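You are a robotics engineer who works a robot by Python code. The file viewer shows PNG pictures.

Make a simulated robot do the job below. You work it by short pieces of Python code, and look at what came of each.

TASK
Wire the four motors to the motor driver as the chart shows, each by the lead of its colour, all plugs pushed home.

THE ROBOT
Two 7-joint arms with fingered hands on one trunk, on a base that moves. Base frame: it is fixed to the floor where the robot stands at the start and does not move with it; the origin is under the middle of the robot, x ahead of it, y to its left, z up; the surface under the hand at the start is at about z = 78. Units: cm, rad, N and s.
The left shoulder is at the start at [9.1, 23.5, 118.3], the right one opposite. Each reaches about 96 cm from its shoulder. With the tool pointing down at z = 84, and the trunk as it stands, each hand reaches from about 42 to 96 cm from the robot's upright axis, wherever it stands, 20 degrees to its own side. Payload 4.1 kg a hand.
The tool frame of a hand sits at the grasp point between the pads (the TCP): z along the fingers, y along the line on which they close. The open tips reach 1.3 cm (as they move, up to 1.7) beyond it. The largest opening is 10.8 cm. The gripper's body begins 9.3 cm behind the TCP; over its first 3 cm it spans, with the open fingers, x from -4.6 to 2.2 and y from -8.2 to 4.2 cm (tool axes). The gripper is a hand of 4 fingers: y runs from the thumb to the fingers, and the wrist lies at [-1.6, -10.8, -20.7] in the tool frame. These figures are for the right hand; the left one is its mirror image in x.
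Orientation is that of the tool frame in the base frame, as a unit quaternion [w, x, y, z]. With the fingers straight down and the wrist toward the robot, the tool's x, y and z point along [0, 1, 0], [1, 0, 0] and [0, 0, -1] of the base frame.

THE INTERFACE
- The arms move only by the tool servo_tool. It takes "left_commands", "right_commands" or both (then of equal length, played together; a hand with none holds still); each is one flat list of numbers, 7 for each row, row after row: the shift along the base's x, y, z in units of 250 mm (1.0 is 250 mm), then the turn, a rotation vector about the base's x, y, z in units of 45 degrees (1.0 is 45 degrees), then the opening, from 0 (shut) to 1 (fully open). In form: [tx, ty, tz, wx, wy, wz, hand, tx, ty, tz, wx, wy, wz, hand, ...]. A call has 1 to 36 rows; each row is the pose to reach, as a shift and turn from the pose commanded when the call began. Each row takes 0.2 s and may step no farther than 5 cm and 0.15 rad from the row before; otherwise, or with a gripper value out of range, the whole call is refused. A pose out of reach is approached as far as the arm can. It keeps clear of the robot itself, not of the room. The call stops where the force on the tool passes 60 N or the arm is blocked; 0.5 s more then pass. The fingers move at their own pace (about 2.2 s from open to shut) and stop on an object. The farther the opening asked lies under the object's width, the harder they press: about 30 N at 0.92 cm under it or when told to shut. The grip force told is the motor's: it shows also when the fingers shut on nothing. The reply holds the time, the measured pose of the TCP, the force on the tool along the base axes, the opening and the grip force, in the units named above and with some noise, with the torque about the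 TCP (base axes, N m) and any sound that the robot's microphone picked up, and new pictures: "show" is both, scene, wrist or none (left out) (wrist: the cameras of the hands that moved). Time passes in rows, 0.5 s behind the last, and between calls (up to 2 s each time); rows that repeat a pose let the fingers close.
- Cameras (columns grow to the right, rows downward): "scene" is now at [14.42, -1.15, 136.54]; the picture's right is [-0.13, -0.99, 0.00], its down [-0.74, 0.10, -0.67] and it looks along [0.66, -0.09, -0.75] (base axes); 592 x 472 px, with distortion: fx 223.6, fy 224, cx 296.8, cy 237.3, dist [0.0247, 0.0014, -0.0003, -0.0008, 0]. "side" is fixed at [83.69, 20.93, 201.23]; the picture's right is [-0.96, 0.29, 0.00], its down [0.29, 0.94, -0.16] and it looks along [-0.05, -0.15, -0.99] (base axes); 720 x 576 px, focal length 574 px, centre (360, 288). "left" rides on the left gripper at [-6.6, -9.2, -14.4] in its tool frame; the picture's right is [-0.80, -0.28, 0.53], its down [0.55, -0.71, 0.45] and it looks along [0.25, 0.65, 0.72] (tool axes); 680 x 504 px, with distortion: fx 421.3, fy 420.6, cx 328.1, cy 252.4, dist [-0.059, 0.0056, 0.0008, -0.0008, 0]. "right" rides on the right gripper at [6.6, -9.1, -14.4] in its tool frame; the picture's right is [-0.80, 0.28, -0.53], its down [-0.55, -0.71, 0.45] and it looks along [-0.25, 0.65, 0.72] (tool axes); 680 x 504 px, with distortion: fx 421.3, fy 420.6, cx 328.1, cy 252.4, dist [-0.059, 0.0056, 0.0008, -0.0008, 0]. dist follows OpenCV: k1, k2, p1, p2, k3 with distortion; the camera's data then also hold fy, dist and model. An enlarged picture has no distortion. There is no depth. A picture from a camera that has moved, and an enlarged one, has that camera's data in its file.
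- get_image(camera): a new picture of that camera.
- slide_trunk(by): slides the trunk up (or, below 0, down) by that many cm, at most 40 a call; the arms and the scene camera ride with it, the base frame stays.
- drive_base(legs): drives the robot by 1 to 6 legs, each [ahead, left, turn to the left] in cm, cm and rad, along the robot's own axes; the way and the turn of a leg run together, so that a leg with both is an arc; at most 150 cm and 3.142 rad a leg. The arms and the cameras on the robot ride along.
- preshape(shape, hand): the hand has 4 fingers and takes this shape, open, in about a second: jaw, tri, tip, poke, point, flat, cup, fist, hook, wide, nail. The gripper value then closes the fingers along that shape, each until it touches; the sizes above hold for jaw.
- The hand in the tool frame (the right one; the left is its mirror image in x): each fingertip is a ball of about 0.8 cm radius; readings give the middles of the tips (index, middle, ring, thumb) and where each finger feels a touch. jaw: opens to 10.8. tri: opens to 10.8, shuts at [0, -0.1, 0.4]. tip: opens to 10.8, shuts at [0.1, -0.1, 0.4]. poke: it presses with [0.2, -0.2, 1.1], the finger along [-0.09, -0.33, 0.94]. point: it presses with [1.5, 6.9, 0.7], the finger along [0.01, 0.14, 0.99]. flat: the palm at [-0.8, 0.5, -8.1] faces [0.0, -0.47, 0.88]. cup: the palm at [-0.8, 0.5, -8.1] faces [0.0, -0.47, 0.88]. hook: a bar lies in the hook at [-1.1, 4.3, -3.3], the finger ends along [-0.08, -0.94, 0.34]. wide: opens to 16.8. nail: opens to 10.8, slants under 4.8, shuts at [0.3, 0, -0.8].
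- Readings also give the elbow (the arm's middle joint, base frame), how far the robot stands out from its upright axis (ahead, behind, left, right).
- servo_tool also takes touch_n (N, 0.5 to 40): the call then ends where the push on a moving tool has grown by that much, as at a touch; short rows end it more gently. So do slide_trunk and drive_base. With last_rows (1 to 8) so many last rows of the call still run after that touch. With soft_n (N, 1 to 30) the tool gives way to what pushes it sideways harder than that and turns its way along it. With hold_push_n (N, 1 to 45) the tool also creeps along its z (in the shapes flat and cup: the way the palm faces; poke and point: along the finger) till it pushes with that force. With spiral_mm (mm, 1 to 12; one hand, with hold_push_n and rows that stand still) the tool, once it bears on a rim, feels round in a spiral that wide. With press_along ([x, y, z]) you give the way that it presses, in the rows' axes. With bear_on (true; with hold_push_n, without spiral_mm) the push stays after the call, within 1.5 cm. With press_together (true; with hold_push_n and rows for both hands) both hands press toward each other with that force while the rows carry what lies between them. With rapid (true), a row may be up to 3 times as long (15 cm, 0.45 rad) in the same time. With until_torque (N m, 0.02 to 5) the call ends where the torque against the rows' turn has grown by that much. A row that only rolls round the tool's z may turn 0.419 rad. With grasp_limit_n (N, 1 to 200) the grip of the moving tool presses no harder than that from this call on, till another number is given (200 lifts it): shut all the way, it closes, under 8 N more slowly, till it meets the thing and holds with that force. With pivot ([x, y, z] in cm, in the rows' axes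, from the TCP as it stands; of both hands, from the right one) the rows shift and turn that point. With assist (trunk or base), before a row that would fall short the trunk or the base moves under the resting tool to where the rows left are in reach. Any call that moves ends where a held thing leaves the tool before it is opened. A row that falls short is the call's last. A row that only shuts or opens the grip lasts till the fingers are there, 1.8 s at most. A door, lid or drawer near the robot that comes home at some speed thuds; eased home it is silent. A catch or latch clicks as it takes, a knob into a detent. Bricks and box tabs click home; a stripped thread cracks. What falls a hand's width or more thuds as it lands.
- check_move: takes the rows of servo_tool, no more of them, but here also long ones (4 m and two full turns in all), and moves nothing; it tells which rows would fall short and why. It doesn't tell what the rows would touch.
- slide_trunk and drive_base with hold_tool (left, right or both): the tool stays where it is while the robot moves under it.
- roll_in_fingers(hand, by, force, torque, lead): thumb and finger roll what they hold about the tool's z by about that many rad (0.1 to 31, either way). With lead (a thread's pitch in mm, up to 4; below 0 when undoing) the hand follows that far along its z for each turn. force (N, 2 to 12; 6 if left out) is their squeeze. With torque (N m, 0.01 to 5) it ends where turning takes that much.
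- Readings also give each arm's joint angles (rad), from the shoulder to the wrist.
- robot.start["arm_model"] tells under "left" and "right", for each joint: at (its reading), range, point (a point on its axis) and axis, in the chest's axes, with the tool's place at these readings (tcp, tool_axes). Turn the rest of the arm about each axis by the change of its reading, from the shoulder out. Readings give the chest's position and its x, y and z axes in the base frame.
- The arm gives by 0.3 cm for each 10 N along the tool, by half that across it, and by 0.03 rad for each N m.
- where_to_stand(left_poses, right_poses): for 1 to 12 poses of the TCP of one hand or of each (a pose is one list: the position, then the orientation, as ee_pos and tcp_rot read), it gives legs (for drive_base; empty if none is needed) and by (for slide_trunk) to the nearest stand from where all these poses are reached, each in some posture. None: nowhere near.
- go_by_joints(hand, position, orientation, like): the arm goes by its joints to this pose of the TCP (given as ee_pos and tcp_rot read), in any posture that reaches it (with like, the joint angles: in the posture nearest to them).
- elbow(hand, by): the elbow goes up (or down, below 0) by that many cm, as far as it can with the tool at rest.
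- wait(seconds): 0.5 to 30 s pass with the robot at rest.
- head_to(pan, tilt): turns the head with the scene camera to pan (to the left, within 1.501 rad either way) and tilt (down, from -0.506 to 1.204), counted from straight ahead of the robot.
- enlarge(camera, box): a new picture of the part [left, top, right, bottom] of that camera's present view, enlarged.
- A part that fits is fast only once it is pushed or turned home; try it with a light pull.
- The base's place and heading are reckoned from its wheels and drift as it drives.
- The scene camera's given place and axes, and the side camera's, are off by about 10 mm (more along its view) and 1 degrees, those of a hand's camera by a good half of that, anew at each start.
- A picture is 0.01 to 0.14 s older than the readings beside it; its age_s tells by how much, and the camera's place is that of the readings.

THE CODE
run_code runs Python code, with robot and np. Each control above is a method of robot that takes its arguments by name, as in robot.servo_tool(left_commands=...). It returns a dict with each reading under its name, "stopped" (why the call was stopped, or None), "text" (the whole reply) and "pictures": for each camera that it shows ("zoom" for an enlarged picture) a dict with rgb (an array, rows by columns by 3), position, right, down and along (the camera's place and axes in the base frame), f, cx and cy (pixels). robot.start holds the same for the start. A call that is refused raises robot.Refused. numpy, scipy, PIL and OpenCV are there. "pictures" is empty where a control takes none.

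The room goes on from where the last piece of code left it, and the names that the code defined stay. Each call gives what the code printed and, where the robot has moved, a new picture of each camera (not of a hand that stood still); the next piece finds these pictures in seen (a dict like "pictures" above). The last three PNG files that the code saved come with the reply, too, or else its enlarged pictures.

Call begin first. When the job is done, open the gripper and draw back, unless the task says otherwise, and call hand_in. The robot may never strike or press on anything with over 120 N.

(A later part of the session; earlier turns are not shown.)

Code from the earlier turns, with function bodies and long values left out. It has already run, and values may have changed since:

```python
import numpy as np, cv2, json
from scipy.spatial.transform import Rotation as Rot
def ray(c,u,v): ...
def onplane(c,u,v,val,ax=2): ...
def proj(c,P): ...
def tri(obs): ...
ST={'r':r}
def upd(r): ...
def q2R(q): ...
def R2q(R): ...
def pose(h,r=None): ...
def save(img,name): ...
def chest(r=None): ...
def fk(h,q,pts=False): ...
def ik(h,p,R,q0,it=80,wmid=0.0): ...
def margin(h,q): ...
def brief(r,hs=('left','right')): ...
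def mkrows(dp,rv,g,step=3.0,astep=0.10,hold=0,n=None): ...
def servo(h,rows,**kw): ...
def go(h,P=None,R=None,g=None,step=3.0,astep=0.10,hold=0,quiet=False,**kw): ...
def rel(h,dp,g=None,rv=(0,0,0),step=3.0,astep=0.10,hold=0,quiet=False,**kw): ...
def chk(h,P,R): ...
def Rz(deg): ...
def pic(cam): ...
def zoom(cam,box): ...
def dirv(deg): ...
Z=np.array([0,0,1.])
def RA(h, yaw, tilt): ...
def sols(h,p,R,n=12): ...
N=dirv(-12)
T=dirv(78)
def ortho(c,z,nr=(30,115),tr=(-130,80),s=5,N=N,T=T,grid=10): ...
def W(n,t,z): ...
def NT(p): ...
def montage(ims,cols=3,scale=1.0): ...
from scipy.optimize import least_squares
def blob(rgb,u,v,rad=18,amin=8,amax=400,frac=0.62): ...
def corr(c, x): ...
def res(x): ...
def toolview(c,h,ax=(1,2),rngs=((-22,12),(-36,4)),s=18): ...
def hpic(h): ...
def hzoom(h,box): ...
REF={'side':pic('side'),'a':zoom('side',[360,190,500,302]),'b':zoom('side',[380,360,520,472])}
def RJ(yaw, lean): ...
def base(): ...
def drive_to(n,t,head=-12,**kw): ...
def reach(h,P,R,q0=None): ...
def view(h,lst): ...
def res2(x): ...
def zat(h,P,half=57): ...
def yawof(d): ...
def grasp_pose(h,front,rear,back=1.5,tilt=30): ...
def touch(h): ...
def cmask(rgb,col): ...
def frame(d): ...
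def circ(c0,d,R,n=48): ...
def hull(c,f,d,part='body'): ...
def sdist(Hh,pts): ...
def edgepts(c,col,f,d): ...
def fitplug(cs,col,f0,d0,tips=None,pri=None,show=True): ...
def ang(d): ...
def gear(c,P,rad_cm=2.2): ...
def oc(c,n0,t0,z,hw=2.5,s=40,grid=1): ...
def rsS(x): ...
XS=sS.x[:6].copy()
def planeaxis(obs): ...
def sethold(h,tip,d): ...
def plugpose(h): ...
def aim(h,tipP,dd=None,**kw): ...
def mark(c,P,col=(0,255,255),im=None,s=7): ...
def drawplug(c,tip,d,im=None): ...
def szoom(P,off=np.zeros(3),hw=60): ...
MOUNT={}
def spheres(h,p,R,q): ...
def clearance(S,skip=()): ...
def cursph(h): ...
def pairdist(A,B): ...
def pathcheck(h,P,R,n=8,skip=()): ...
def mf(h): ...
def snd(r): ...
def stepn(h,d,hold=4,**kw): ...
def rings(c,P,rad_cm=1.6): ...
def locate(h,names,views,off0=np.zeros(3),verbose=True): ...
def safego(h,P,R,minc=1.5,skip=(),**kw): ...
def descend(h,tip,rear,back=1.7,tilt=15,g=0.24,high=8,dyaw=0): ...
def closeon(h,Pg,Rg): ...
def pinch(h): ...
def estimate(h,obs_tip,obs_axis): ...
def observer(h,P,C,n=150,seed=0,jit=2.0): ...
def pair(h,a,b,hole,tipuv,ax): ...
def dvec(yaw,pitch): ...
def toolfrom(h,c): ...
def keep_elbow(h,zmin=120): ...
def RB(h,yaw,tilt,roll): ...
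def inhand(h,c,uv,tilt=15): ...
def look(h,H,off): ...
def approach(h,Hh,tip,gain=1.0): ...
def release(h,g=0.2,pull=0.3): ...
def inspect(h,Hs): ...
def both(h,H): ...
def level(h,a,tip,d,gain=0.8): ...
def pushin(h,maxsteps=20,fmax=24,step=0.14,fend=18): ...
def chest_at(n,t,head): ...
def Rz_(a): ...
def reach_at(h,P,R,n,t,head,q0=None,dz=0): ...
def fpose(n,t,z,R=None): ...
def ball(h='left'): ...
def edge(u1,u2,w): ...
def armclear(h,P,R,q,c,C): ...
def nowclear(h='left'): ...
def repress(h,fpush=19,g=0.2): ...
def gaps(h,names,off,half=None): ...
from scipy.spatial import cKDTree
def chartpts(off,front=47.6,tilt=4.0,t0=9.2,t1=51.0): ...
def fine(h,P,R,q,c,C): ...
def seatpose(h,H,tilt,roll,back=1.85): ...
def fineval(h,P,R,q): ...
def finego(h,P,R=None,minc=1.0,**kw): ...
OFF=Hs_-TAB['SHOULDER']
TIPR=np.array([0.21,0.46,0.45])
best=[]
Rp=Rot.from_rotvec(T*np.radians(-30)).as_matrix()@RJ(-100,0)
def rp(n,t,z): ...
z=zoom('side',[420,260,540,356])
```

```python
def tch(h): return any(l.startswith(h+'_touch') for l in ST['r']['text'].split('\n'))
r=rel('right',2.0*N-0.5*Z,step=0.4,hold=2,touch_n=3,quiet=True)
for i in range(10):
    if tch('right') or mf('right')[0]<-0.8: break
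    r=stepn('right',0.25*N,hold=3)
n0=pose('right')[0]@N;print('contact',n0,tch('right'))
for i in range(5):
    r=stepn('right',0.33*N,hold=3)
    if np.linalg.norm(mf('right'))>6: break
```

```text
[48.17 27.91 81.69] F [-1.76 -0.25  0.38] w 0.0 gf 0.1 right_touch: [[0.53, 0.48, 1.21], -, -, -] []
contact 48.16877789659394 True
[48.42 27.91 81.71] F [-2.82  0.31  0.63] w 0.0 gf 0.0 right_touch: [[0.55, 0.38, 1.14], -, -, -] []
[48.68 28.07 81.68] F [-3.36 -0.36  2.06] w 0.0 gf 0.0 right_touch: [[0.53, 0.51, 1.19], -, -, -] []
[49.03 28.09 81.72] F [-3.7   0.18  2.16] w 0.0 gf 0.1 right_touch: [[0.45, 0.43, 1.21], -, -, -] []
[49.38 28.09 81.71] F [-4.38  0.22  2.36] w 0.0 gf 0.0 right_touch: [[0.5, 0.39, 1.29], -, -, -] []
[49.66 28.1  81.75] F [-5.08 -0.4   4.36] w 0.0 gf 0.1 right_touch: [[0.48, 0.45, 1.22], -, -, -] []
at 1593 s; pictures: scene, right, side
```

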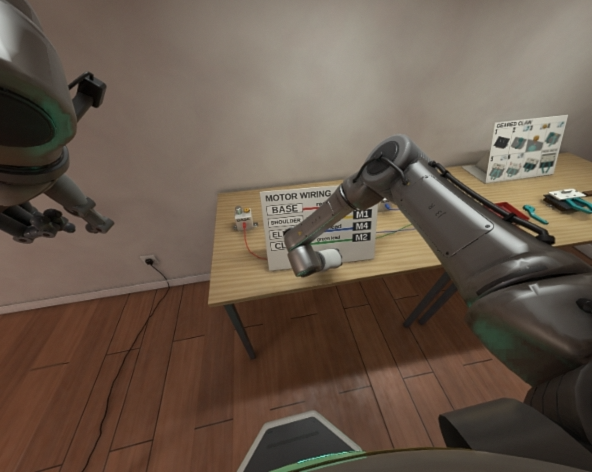

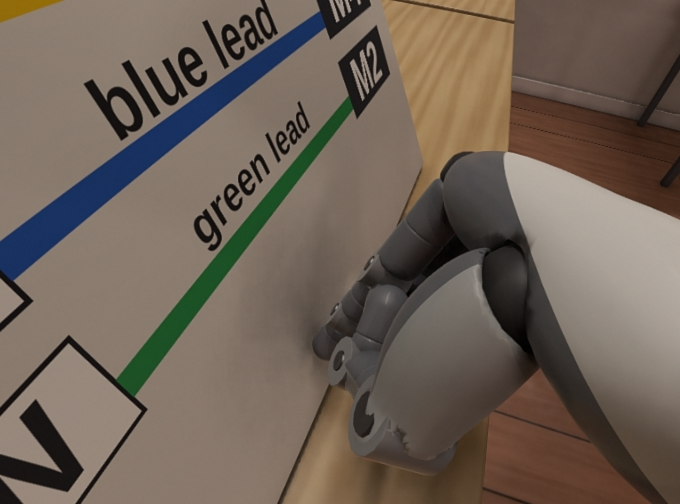

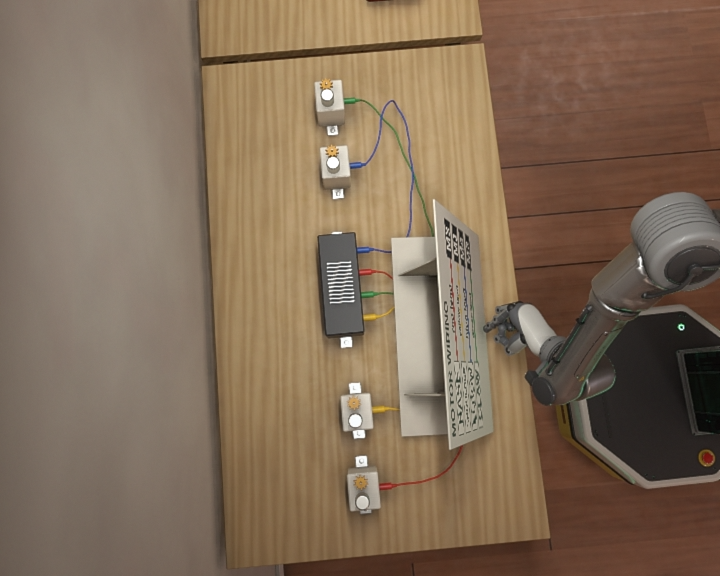

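```python
r=rel('right',-4*N+1*Z,step=0.5,hold=2,quiet=True);print(snd(r))
r=finego('right',rp(40,20,95),Rp,step=2,quiet=True,hold=2)
r=upd(robot.wait(seconds=3))
z=zoom('side',[360,190,500,302]);z2=zoom('side',[380,360,520,472])
g_=lambda x: x['rgb'] if isinstance(x,dict) else x
save(montage([z['rgb'],z2['rgb'],g_(REF['a']),g_(REF['b'])],2),'a.png')
z3=zoom('side',[340,230,460,326]);z4=zoom('side',[340,370,490,490]);save(montage([z3['rgb'],z4['rgb']],2),'b.png')
```

```text
[]
path [ 4.8 18.4] now [14.6 28.8] elbow [ 29.69  12.25 139.71]
at 1601 s; pictures: scene, right, side, a.png, b.png
```

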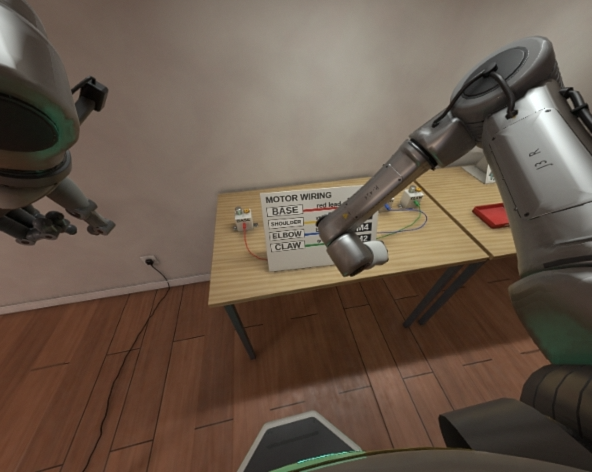

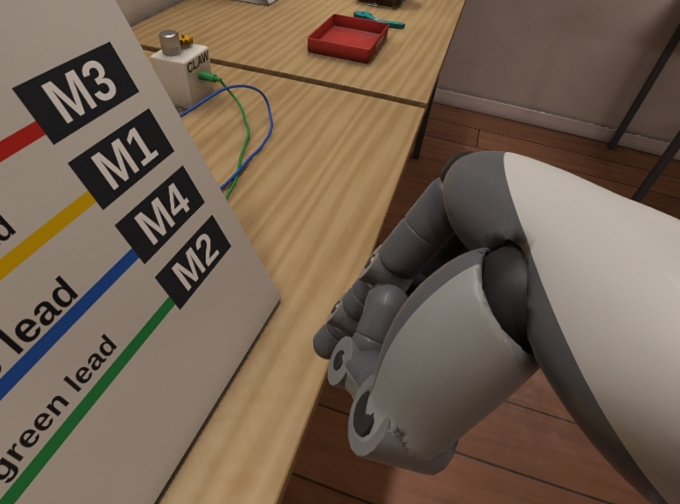

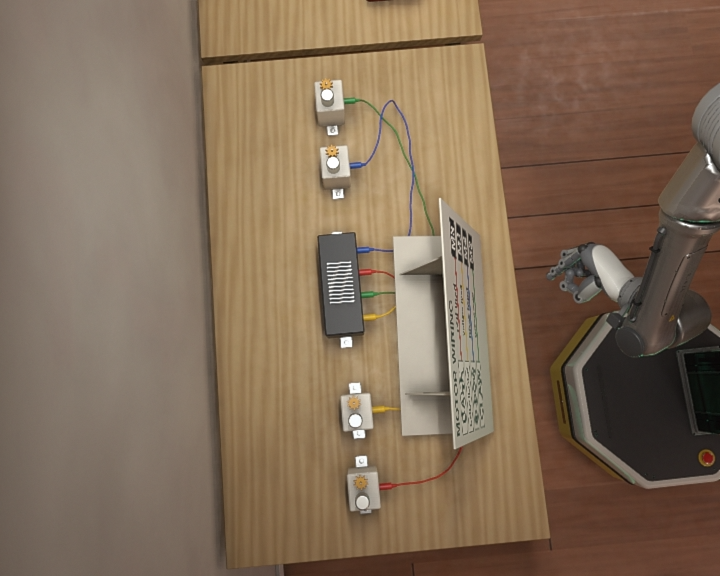

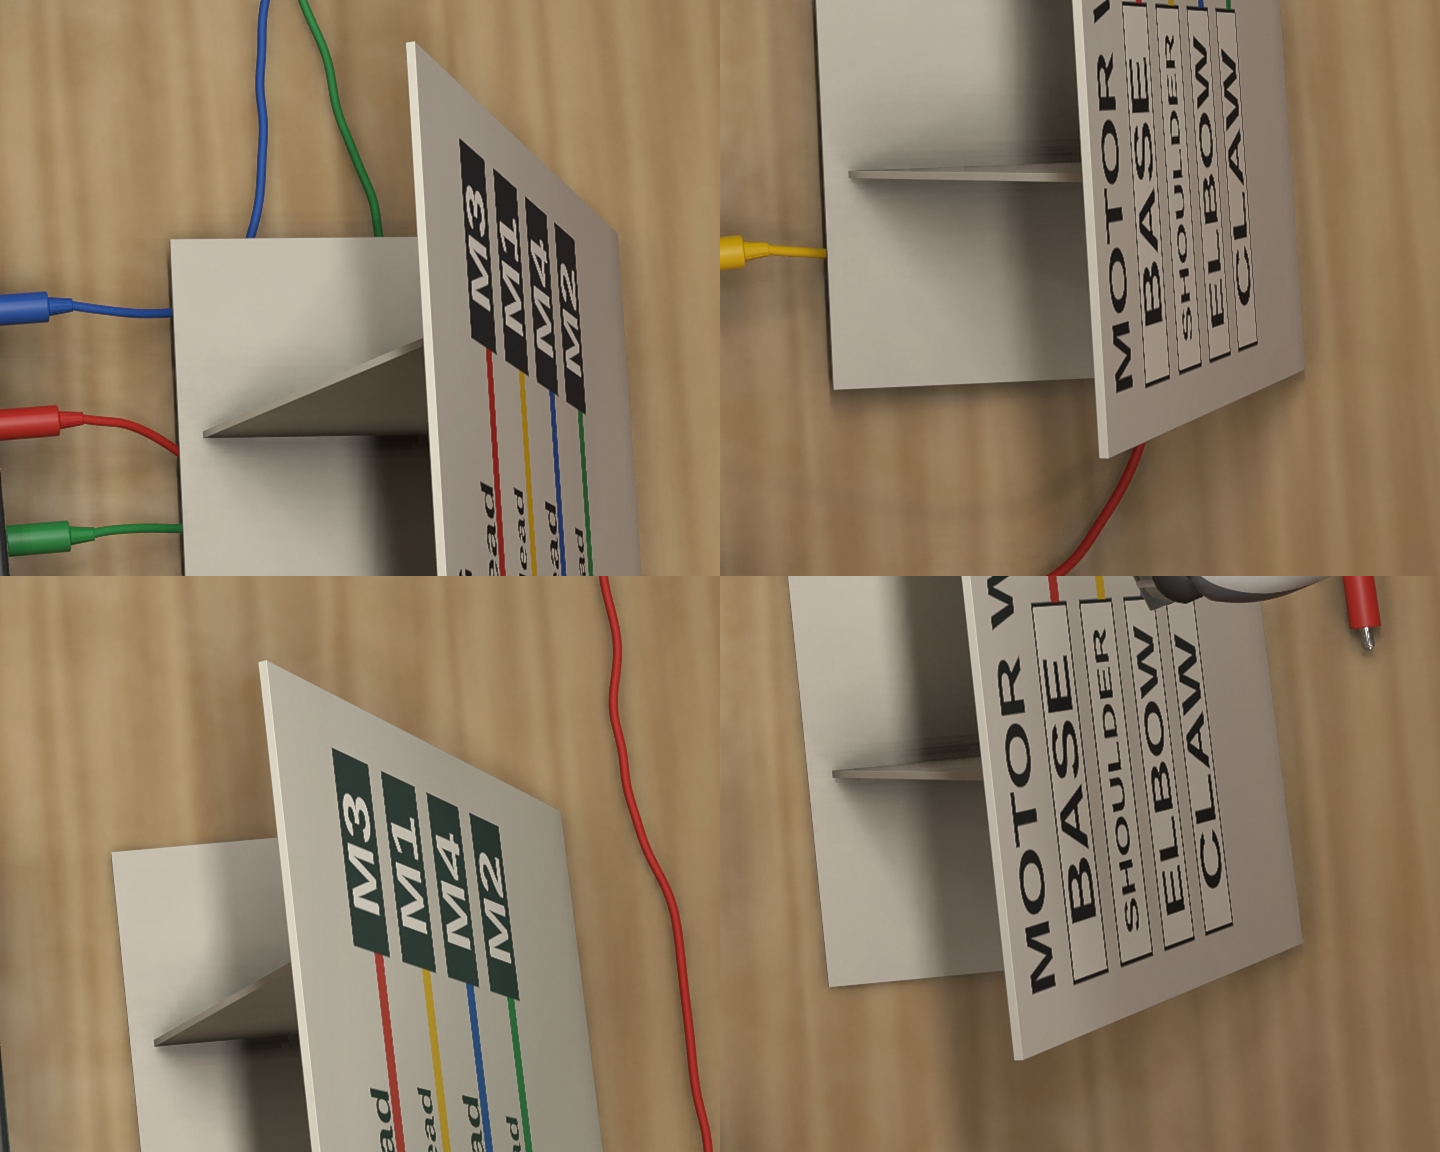

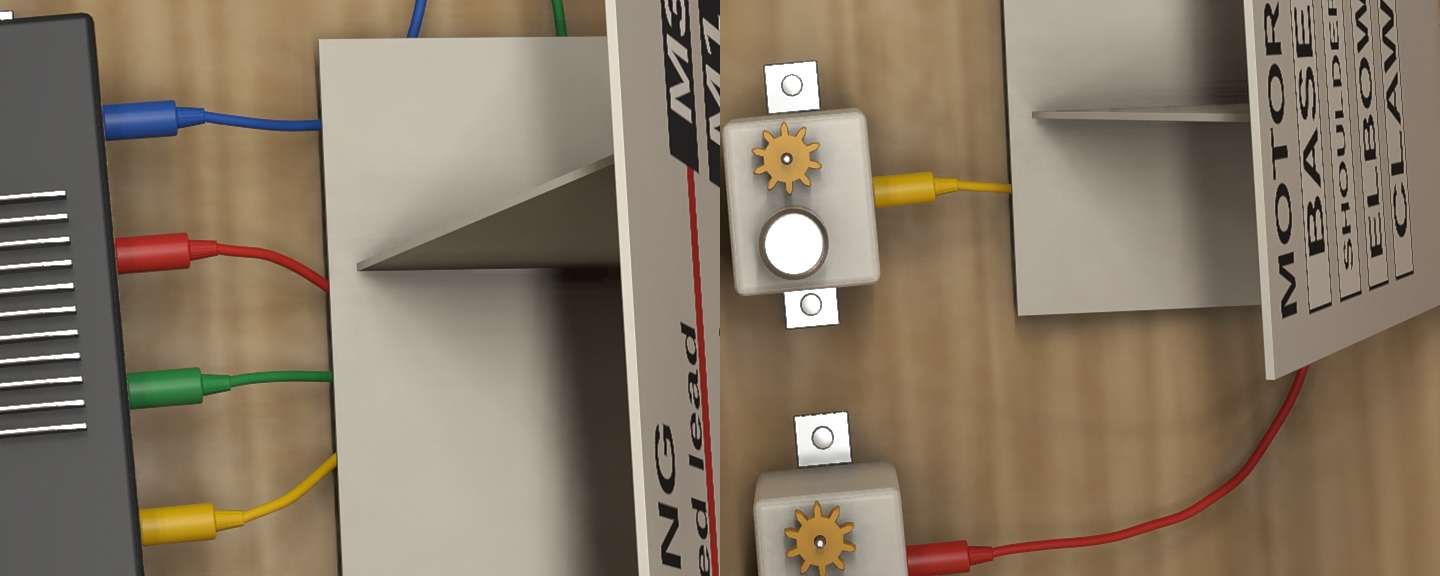

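```python
r=finego('right',rp(43,11.5,88),Rp,step=2,quiet=True,minc=2,hold=1)
r=finego('right',rp(46.5,11.5,81.5),Rp,step=0.8,touch_n=3,hold=2,minc=0.5,quiet=True)
r=rel('right',1.2*N-0.3*Z,step=0.4,hold=3,touch_n=3,quiet=True)
for i in range(12):
    if tch('right') or mf('right')[0]<-0.8: break
    r=stepn('right',0.25*N,hold=3)
print('contact',pose('right')[0]@N,tch('right'))
for i in range(5):
    r=stepn('right',0.3*N+0.05*Z,hold=3)
    if np.linalg.norm(mf('right'))>7: break
r=rel('right',-4*N+1*Z,step=0.5,hold=2,quiet=True);print(snd(r))
r=finego('right',rp(38,16,98),Rp,step=2,quiet=True,hold=2)
r=upd(robot.wait(seconds=3))
z=zoom('side',[360,190,500,302]);z2=zoom('side',[380,360,520,472])
save(montage([z['rgb'],z2['rgb'],g_(REF['a']),g_(REF['b'])],2),'a.png')
```

```text
path [ 8.9 22.6] now [ 8.9 23.1] elbow [ 26.61   5.21 133.81]
path [ 3.  16.6] now [ 2.9 17.1] elbow [ 28.53   7.51 128.11]
[47.53 11.93 81.52] F [ 0.08  0.1  -0.16] w 0.0 gf 0.0 right_fingertips: [[0.16, 0.13, 0.33], [-1.0, -0.43, -5.13], [-2.7, -0.75, -6.06 []
[47.82 11.96 81.52] F [-0.08 -0.24  0.15] w 0.0 gf 0.0 right_fingertips: [[0.16, 0.13, 0.33], [-1.0, -0.43, -5.13], [-2.7, -0.75, -6.06 []
[47.98 11.95 81.42] F [-0.04 -0.12  0.  ] w 0.0 gf 0.0 right_fingertips: [[0.16, 0.13, 0.33], [-1.0, -0.43, -5.13], [-2.7, -0.75, -6.06 []
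[48.16 12.   81.36] F [-0.64 -0.3   0.31] w 0.0 gf 0.0 right_touch: [[0.5, 0.48, 1.23], -, -, -] []
contact 48.15643377128204 True
[48.52 11.99 81.51] F [-1.58 -0.52  0.66] w 0.0 gf 0.0 right_touch: [[0.55, 0.27, 1.16], -, -, -] []
[48.75 11.92 81.47] F [-1.59  0.09  1.03] w 0.0 gf 0.0 right_touch: [[0.51, 0.62, 1.32], -, -, -] []
[49.   12.05 81.67] F [-1.07 -0.33  0.7 ] w 0.0 gf 0.1 right_touch: [[0.5, 0.31, 1.19], -, -, -] []
[49.4  11.94 81.71] F [-1.73 -0.16  0.31] w 0.0 gf 0.0 right_touch: [[0.46, 0.41, 1.22], -, -, -] []
[49.69 11.93 81.68] F [-2.71 -0.08  1.68] w 0.0 gf 0.1 right_touch: [[0.5, 0.67, 1.17], -, -, -] []
[]
path [ 5.4 19.2] now [17.4 31.7] elbow [ 25.22   5.32 140.67]
at 1625 s; pictures: scene, right, side, a.png
```

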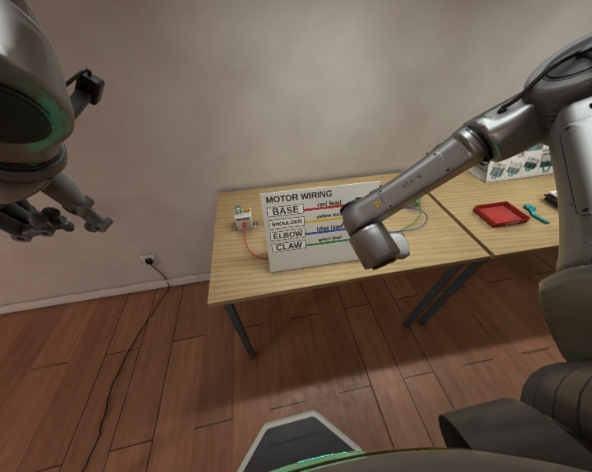

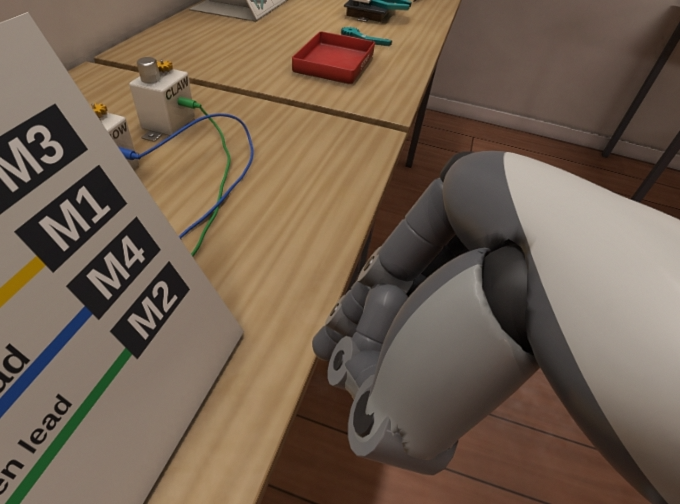

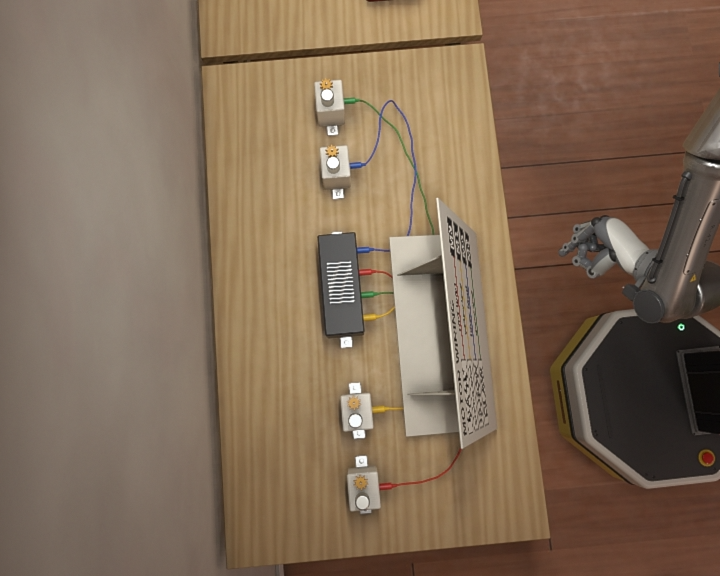

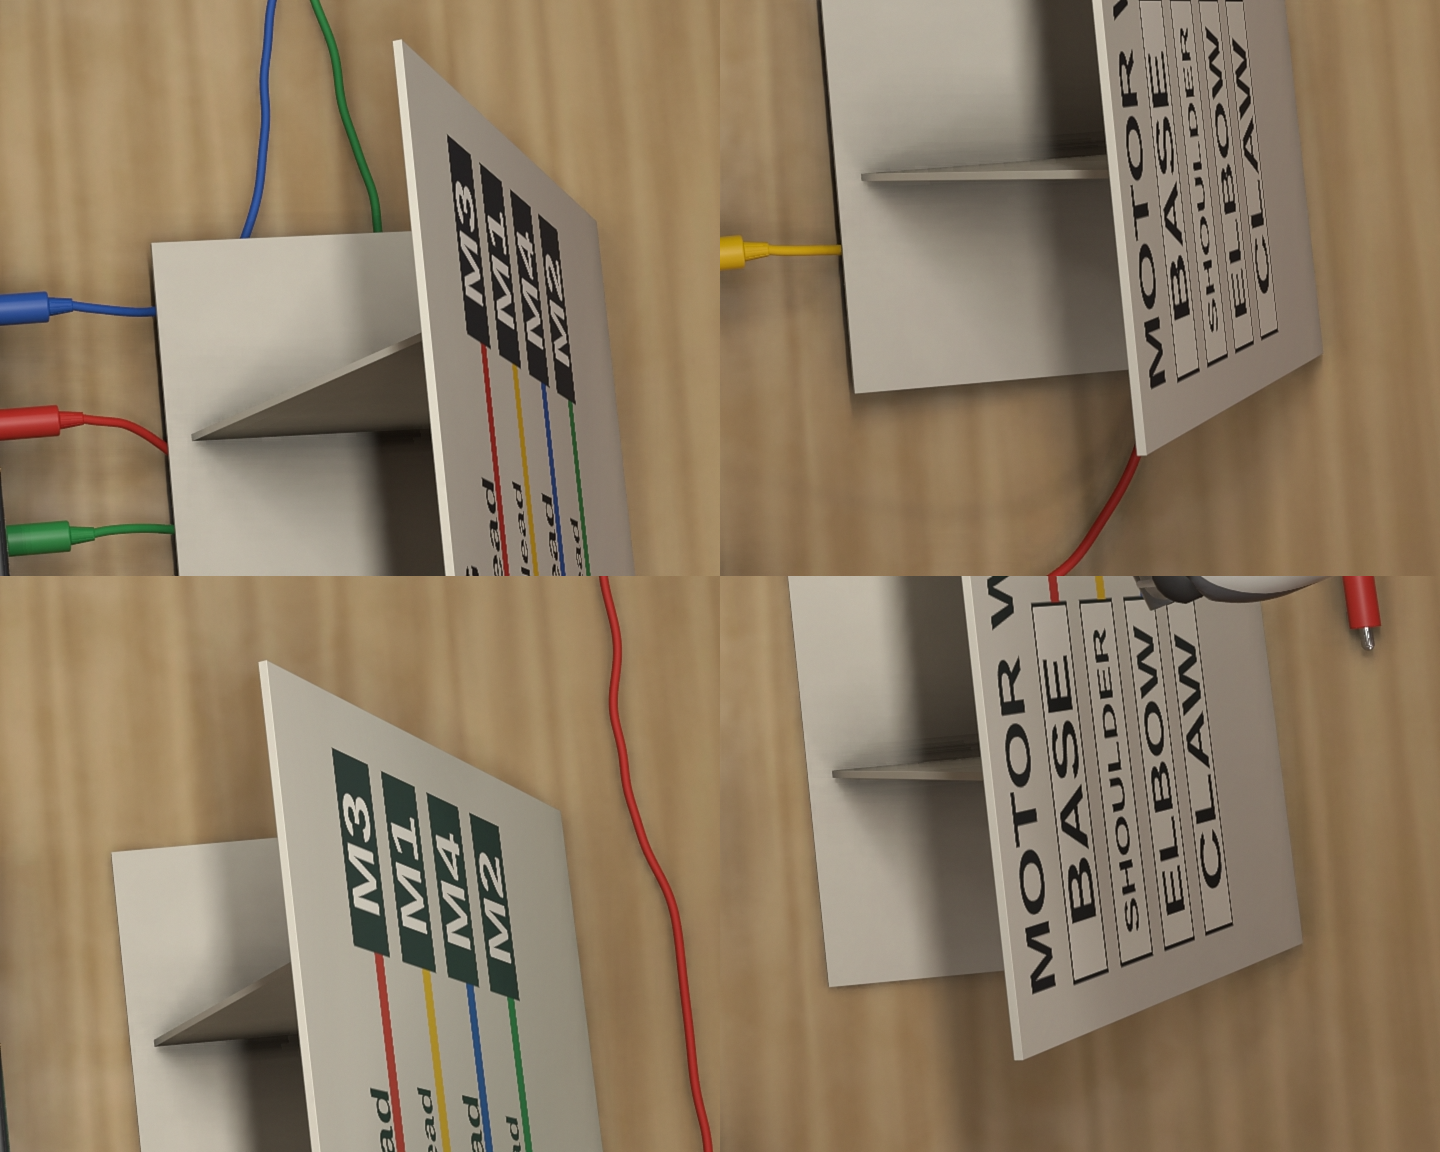

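```python
cs_=corr(pic('side'),XS)
def px(box,u,v): return (box[0]+(u+0.5)*140/720-0.5,box[1]+(v+0.5)*140/720-0.5)
A_=[360,190];B_=[380,360]
ref=dict(BR=px(A_,112,276),BL=px(B_,110,411),TR=px(A_,263,85),TL=px(B_,299,484),FR=px(A_,561,237),FL=px(B_,583,367))
now=dict(BR=px(A_,152,243),BL=px(B_,135,393),TR=px(A_,398,40),TL=px(B_,422,455),FR=px(A_,597,222),FL=px(B_,602,354))
P0={k:onplane(cs_,*ref[k],{'B':78.3,'T':104.6,'F':78.1}[k[0]]) for k in ref};K=list(ref);X0=np.array([P0[k] for k in K]);m=X0.mean(0)
f=lambda x: np.concatenate([proj(cs_,m+x[:3]+Rot.from_rotvec(x[3:]).apply(P0[k]-m))-np.array(now[k]) for k in K])
s_=least_squares(f,np.zeros(6));x=s_.x
print('res',np.abs(s_.fun).max(),'centre shift',NT(x[:3]),np.linalg.norm(x[:3]),'turn deg',np.degrees(NT(x[3:])))
for k in K:
    dP=m+x[:3]+Rot.from_rotvec(x[3:]).apply(P0[k]-m)-P0[k];print(k,NT(dP),round(np.linalg.norm(dP),2))
r=upd(robot.wait(seconds=30))
z_=zoom('side',[360,190,500,302]);z2_=zoom('side',[380,360,520,472])
save(montage([z_['rgb'],z2_['rgb']],2),'a.png')
```

```text
res 0.20402516571559204 centre shift [-2.21 -0.67  1.22] 2.6111735667902574 turn deg [ 0.01 -6.08 -1.03]
BR [-1.71 -0.81  2.08] 2.81
BL [-0.96 -0.82  2.12] 2.46
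TR [-4.47 -0.72  1.5 ] 4.77
TL [-3.72 -0.72  1.54] 4.09
FR [-1.57 -0.47  0.03] 1.64
FL [-0.82 -0.47  0.07] 0.95
at 1655 s; pictures: scene, side, a.png
```

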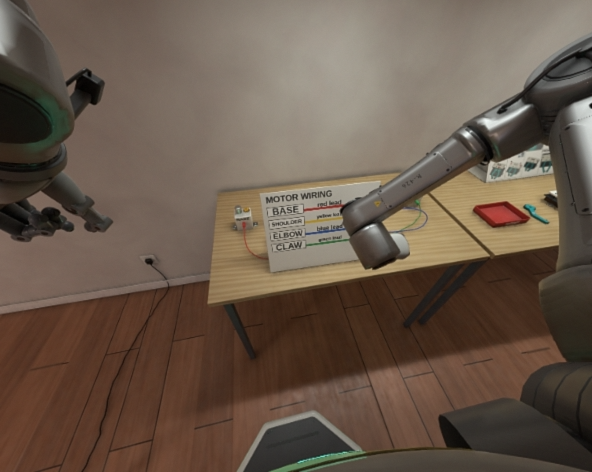

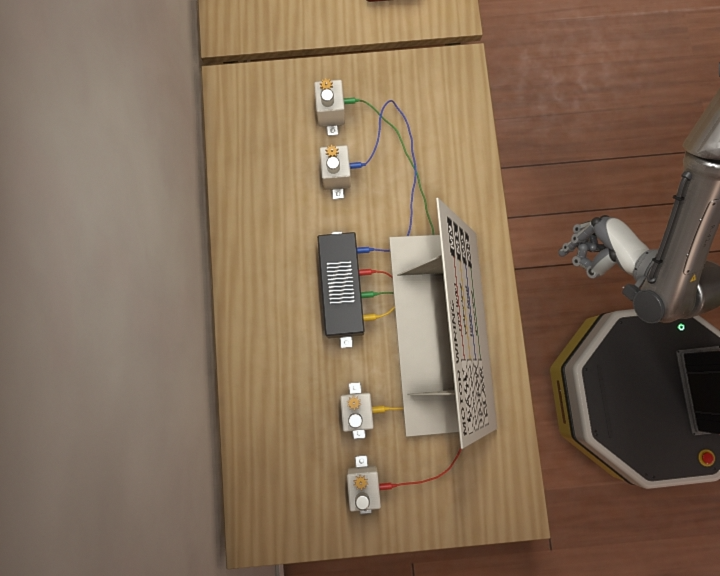

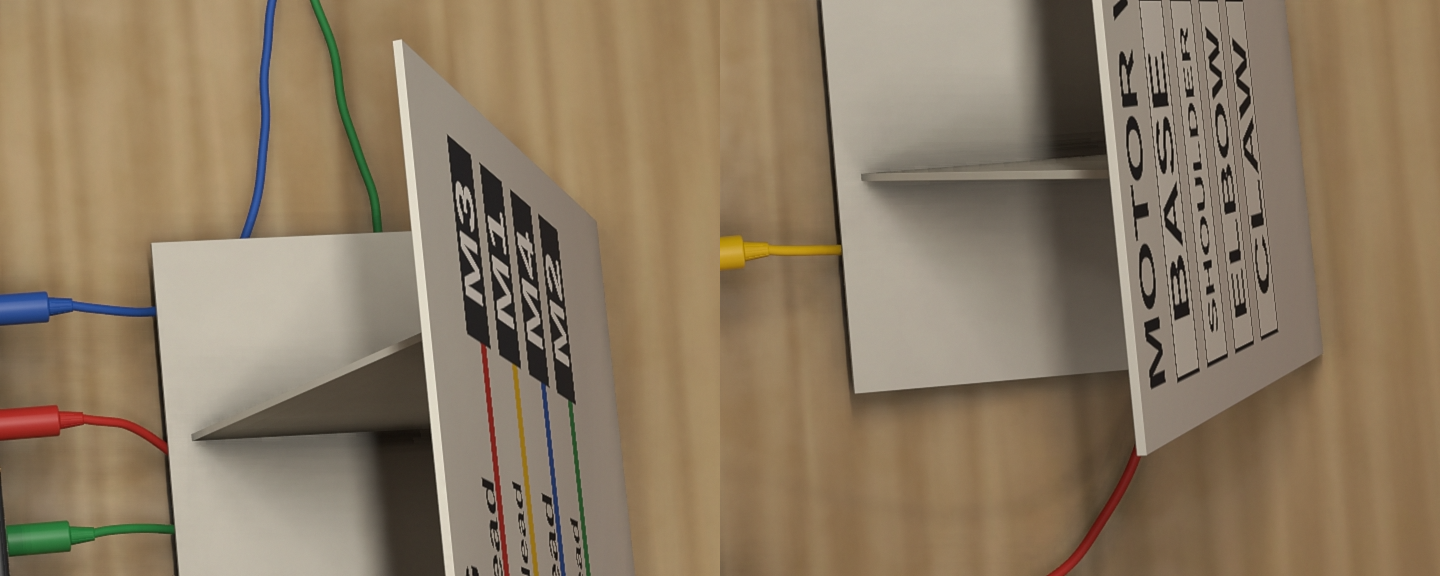

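```python
r=finego('right',rp(44,18,88),Rp,step=2,quiet=True,minc=2,hold=1)
r=finego('right',rp(47.2,18,81.5),Rp,step=0.8,touch_n=3,hold=2,minc=0.3,quiet=True)
r=rel('right',1.0*N-0.2*Z,step=0.4,hold=3,touch_n=3,quiet=True)
for i in range(12):
    if tch('right') or mf('right')[0]<-0.8: break
    r=stepn('right',0.25*N,hold=3)
print('contact',pose('right')[0]@N,tch('right'))
for i in range(5):
    r=stepn('right',0.3*N+0.08*Z,hold=3)
    if np.linalg.norm(mf('right'))>7: break
r=rel('right',-4*N+1*Z,step=0.5,hold=2,quiet=True);print(snd(r))
r=finego('right',rp(38,16,98),Rp,step=2,quiet=True,hold=2)
r=upd(robot.wait(seconds=3))
z=zoom('side',[360,190,500,302]);z2=zoom('side',[380,360,520,472])
save(montage([z['rgb'],z2['rgb']],2),'a.png')
```

```text
path [ 8.  21.7] now [ 8.  22.2] elbow [ 29.46   9.8  132.13]
path [ 2.3 16. ] now [ 2.3 16.5] elbow [ 30.28  11.79 127.01]
[47.99 18.47 81.74] F [-0.13  0.05 -0.01] w 0.0 gf 0.1 right_fingertips: [[0.28, -0.02, 0.37], [-1.0, -0.43, -5.13], [-2.7, -0.75, -6.0 []
[48.27 18.41 81.75] F [ 0.14 -0.14 -0.03] w 0.0 gf 0.0 right_fingertips: [[0.28, -0.02, 0.37], [-1.0, -0.43, -5.13], [-2.7, -0.75, -6.0 []
[48.37 18.4  81.78] F [ 0.33 -0.08 -0.14] w 0.0 gf 0.0 right_fingertips: [[0.28, -0.02, 0.37], [-1.0, -0.43, -5.13], [-2.7, -0.75, -6.0 []
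[48.79 18.44 81.76] F [ 0.62  0.16 -0.68] w 0.0 gf 0.1 right_fingertips: [[0.28, -0.02, 0.37], [-1.0, -0.43, -5.13], [-2.7, -0.75, -6.0 []
[49.1  18.42 81.7 ] F [ 0.1  -0.09  0.15] w 0.0 gf 0.1 right_fingertips: [[0.28, -0.02, 0.37], [-1.0, -0.43, -5.13], [-2.7, -0.75, -6.0 []
[49.36 18.5  81.8 ] F [-1.41 -0.32  0.6 ] w 0.0 gf 0.0 right_touch: [[0.49, 0.37, 1.25], -, -, -] []
contact 49.362885887150235 True
[49.46 18.36 81.95] F [-1.85 -0.    0.06] w 0.0 gf 0.1 right_touch: [[0.44, 0.44, 1.19], -, -, -] []
[49.86 18.39 81.95] F [-2.92 -0.59  0.62] w 0.0 gf 0.0 right_touch: [[0.49, 0.26, 1.2], -, -, -] []
[49.99 18.43 81.82] F [-3.01 -0.6   0.55] w 0.0 gf 0.0 right_touch: [[0.61, 0.16, 1.1], -, -, -] []
[50.42 18.68 82.27] F [-3.22  0.55  1.4 ] w 0.0 gf 0.1 right_touch: [[0.47, 0.62, 1.18], -, -, -] []
[50.49 18.42 82.21] F [-3.84 -0.18  0.69] w 0.0 gf 0.1 right_touch: [[0.44, 0.57, 1.17], -, -, -] []
[]
path [ 4.6 18.3] now [17.7 32.1] elbow [ 25.31   5.31 140.15]
at 1681 s; pictures: scene, side, a.png
```

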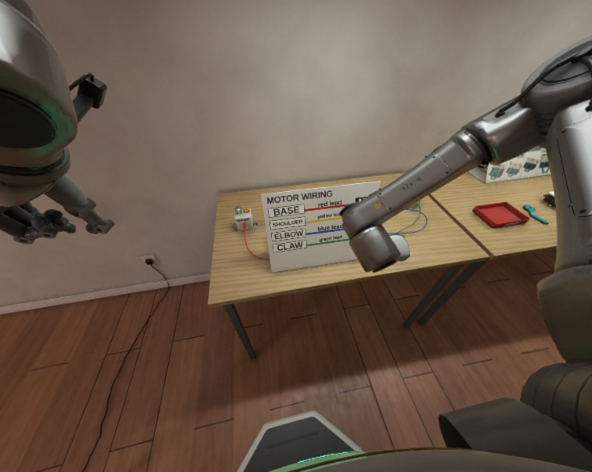

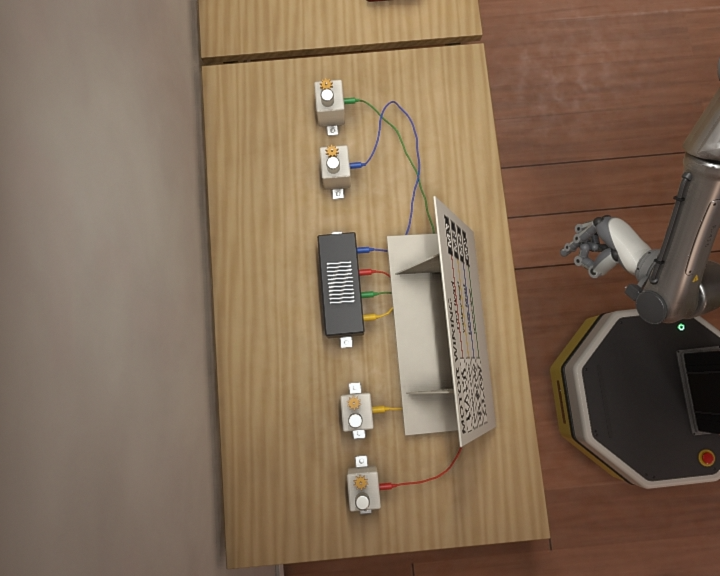

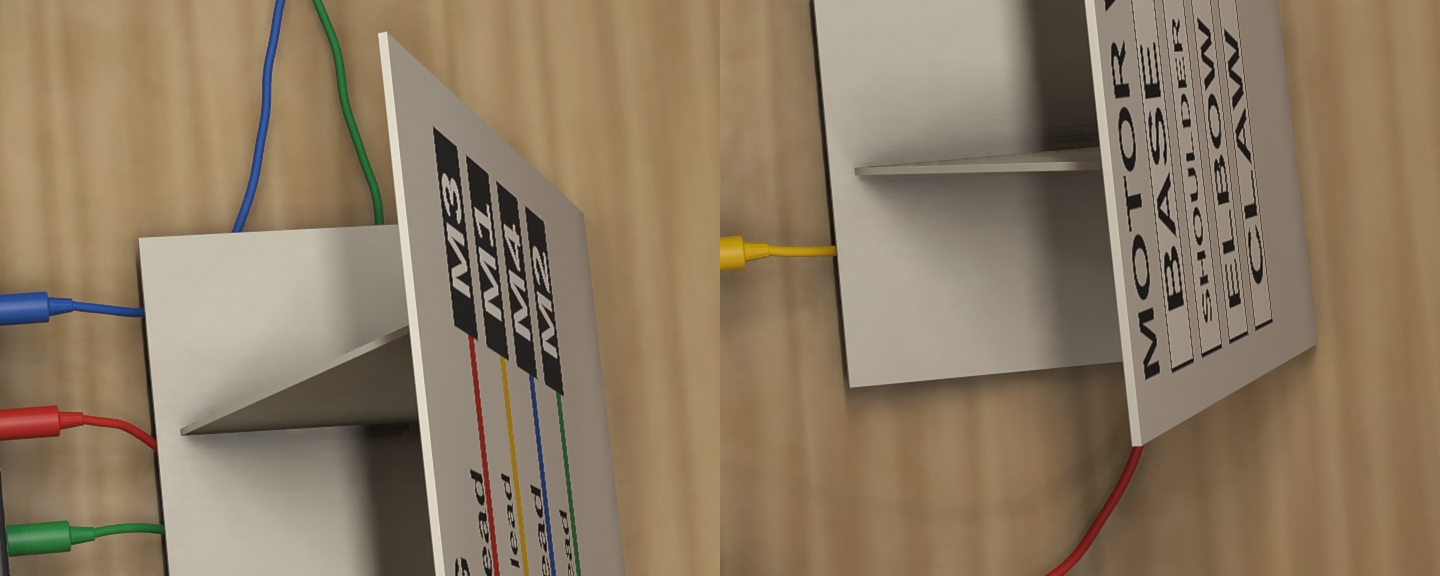

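```python
now=dict(BR=px(A_,139,238),BL=px(B_,130,387),TR=px(A_,383,32),TL=px(B_,417,446),FR=px(A_,584,214),FL=px(B_,597,346))
s_=least_squares(f,np.zeros(6));x=s_.x
print('res',np.abs(s_.fun).max(),'centre shift',NT(x[:3]),np.linalg.norm(x[:3]),'turn deg',np.degrees(NT(x[3:])))
for k in K:
    dP=m+x[:3]+Rot.from_rotvec(x[3:]).apply(P0[k]-m)-P0[k];print(k,NT(dP),round(np.linalg.norm(dP),2))
CP=cKDTree(chartpts(OFF*np.array([1,1,0]),front=49.4,tilt=6,t0=8.4,t1=50.3))
R10=RA('right',-12,8)
r=finego('right',W(42,32,122),R10,step=2.5,quiet=True,minc=4)
r=upd(robot.preshape(shape='nail',hand='right'));r=rel('right',[0,0,0],g=0.3,hold=3,quiet=True)
r=drive_to(5,52,0)
cam=R10@MOUNT['right'][0]
P=W(0,30,113);P=P+(74.5+OFF@N-0.3-cam@N)*N
r=finego('right',P+8*Z,R10,step=2.5,quiet=True,minc=4)
r=finego('right',P,R10,step=1.5,quiet=True,hold=5,minc=4)
print(NT(hpic('right')['position']))
save(montage(gaps('right',['M1','M2','M3','M4','ELBOW','CLAW'],OFF),3),'a.png')
```

```text
res 0.29343801874767905 centre shift [-1.87 -0.97  1.31] 2.4819939407060865 turn deg [ 0.07 -6.18 -0.58]
BR [-1.19 -1.04  2.17] 2.68
BL [-0.77 -1.05  2.23] 2.58
TR [-3.99 -1.02  1.58] 4.41
TL [-3.58 -1.02  1.65] 4.07
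FR [-1.05 -0.85  0.09] 1.36
FL [-0.63 -0.85  0.16] 1.07
path [19.9 32.7] now [25.1 39.1] elbow [ 23.57  14.2  152.88]
base [ 5.38 51.82  0.  ] -0.057295779513082325 None
path [14.8 29.8] now [15.6 30.1] elbow [ 47.07  14.33 150.25]
path [ 9.2 21.8] now [ 9.4 22.3] elbow [ 49.71  15.22 147.21]
[ 75.79  39.63 129.15]
at 1696 s; pictures: scene, right, left, side, a.png
```

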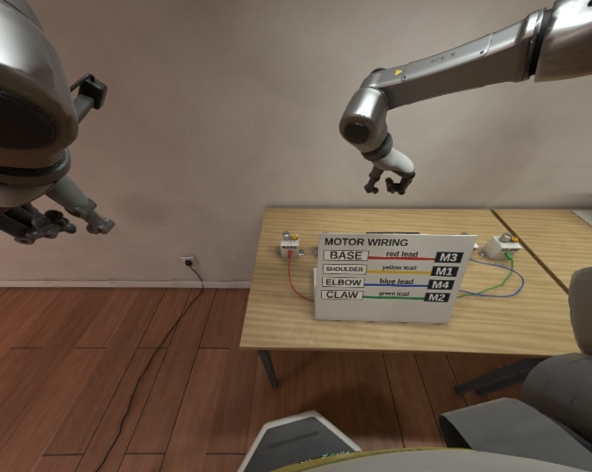

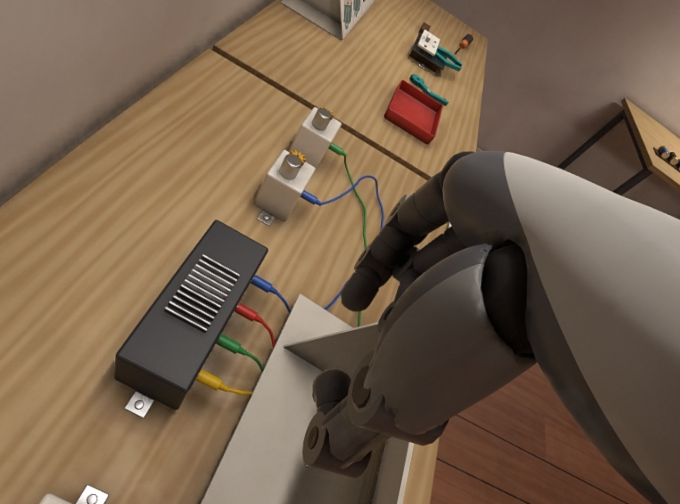

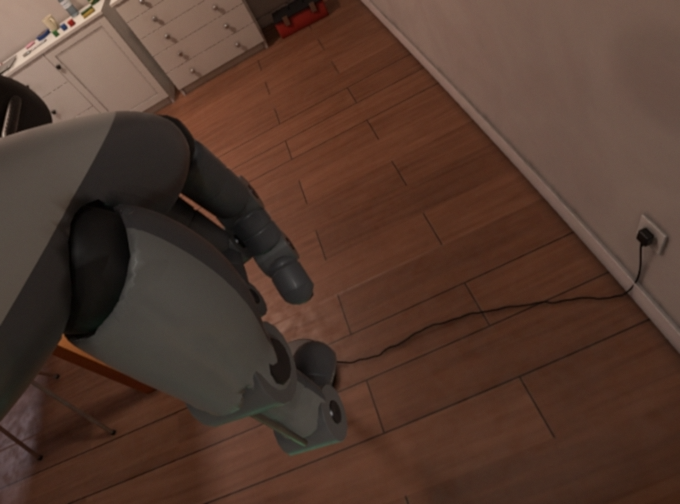

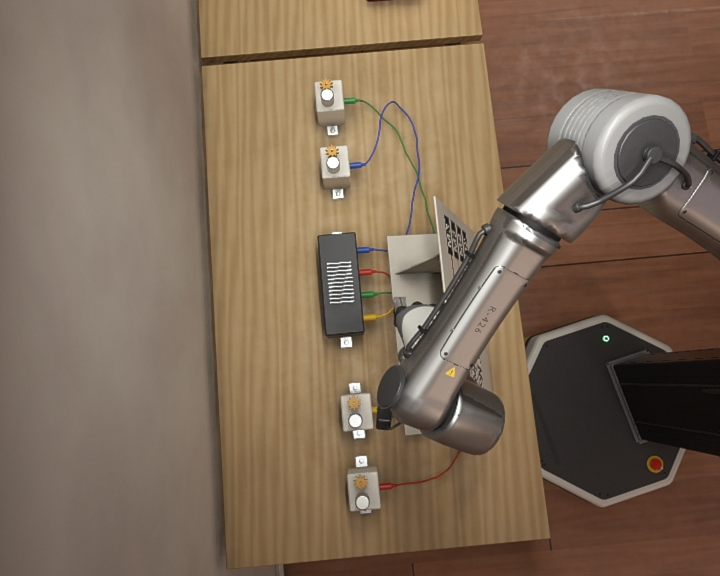

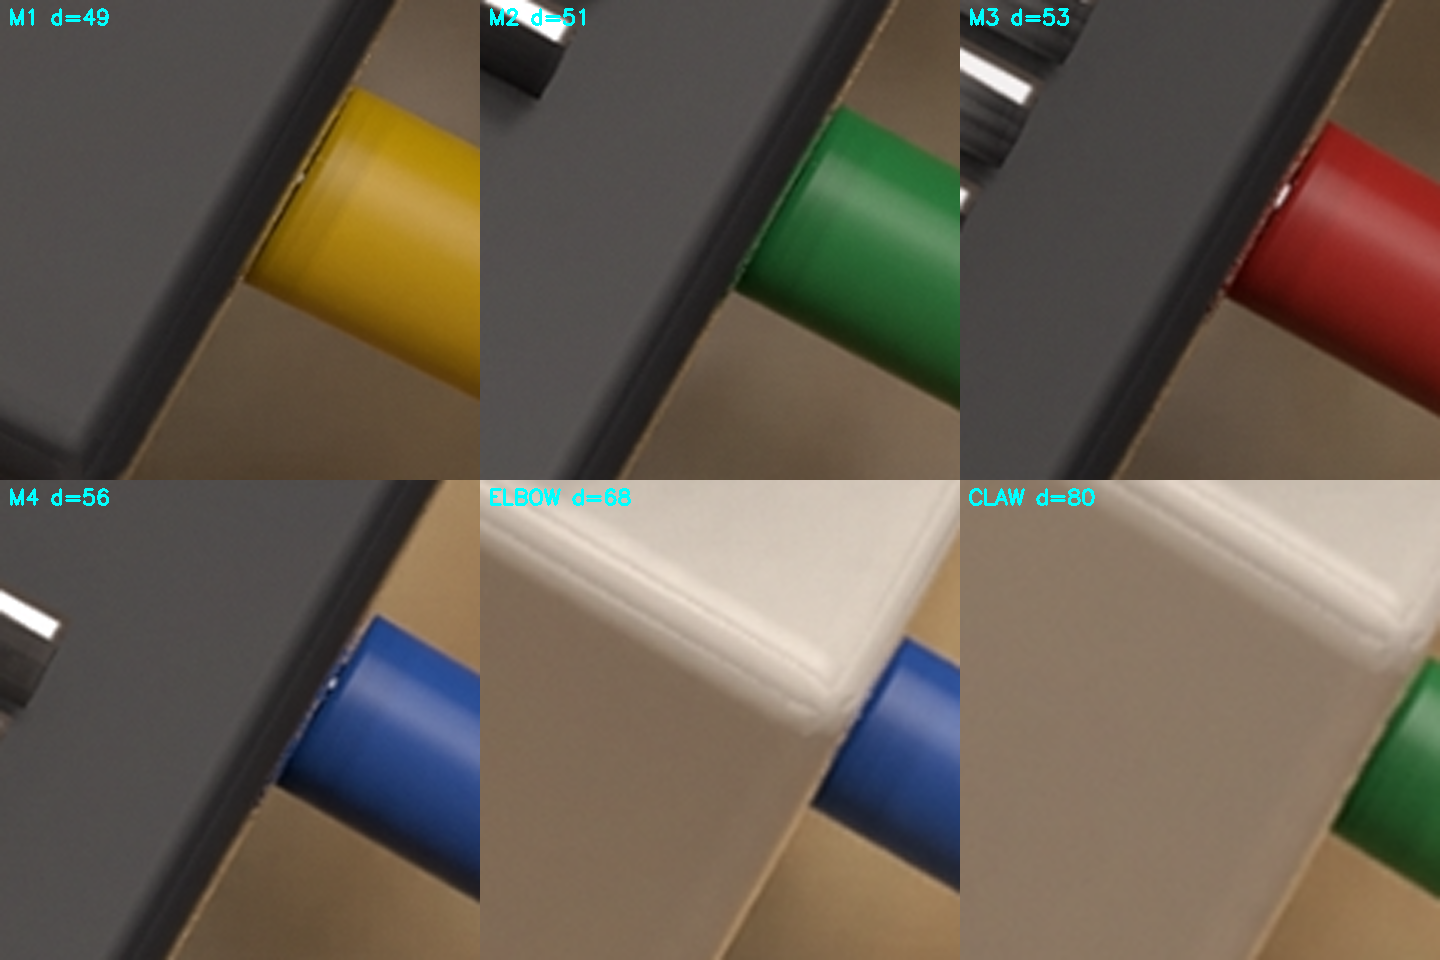

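```python
r=upd(robot.wait(seconds=30))
ims=gaps('right',['M1','M2','M3','M4'],OFF)
r=finego('right',P+30*T+0.4*N,R10,step=2.5,quiet=True,minc=4)
r=finego('right',P+31*T+0.4*N-8*Z,R10,step=1.5,quiet=True,hold=5,minc=4)
ims+=gaps('right',['SHOULDER','BASE'],OFF)
save(montage(ims,3),'a.png')
```

```text
path [ 9.4 22. ] now [13.4 27.9] elbow [ 53.62  41.07 143.24]
path [10.1 21.8] now [10.4 21.9] elbow [ 54.67  43.32 137.96]
at 1732 s; pictures: scene, right, side, a.png
```

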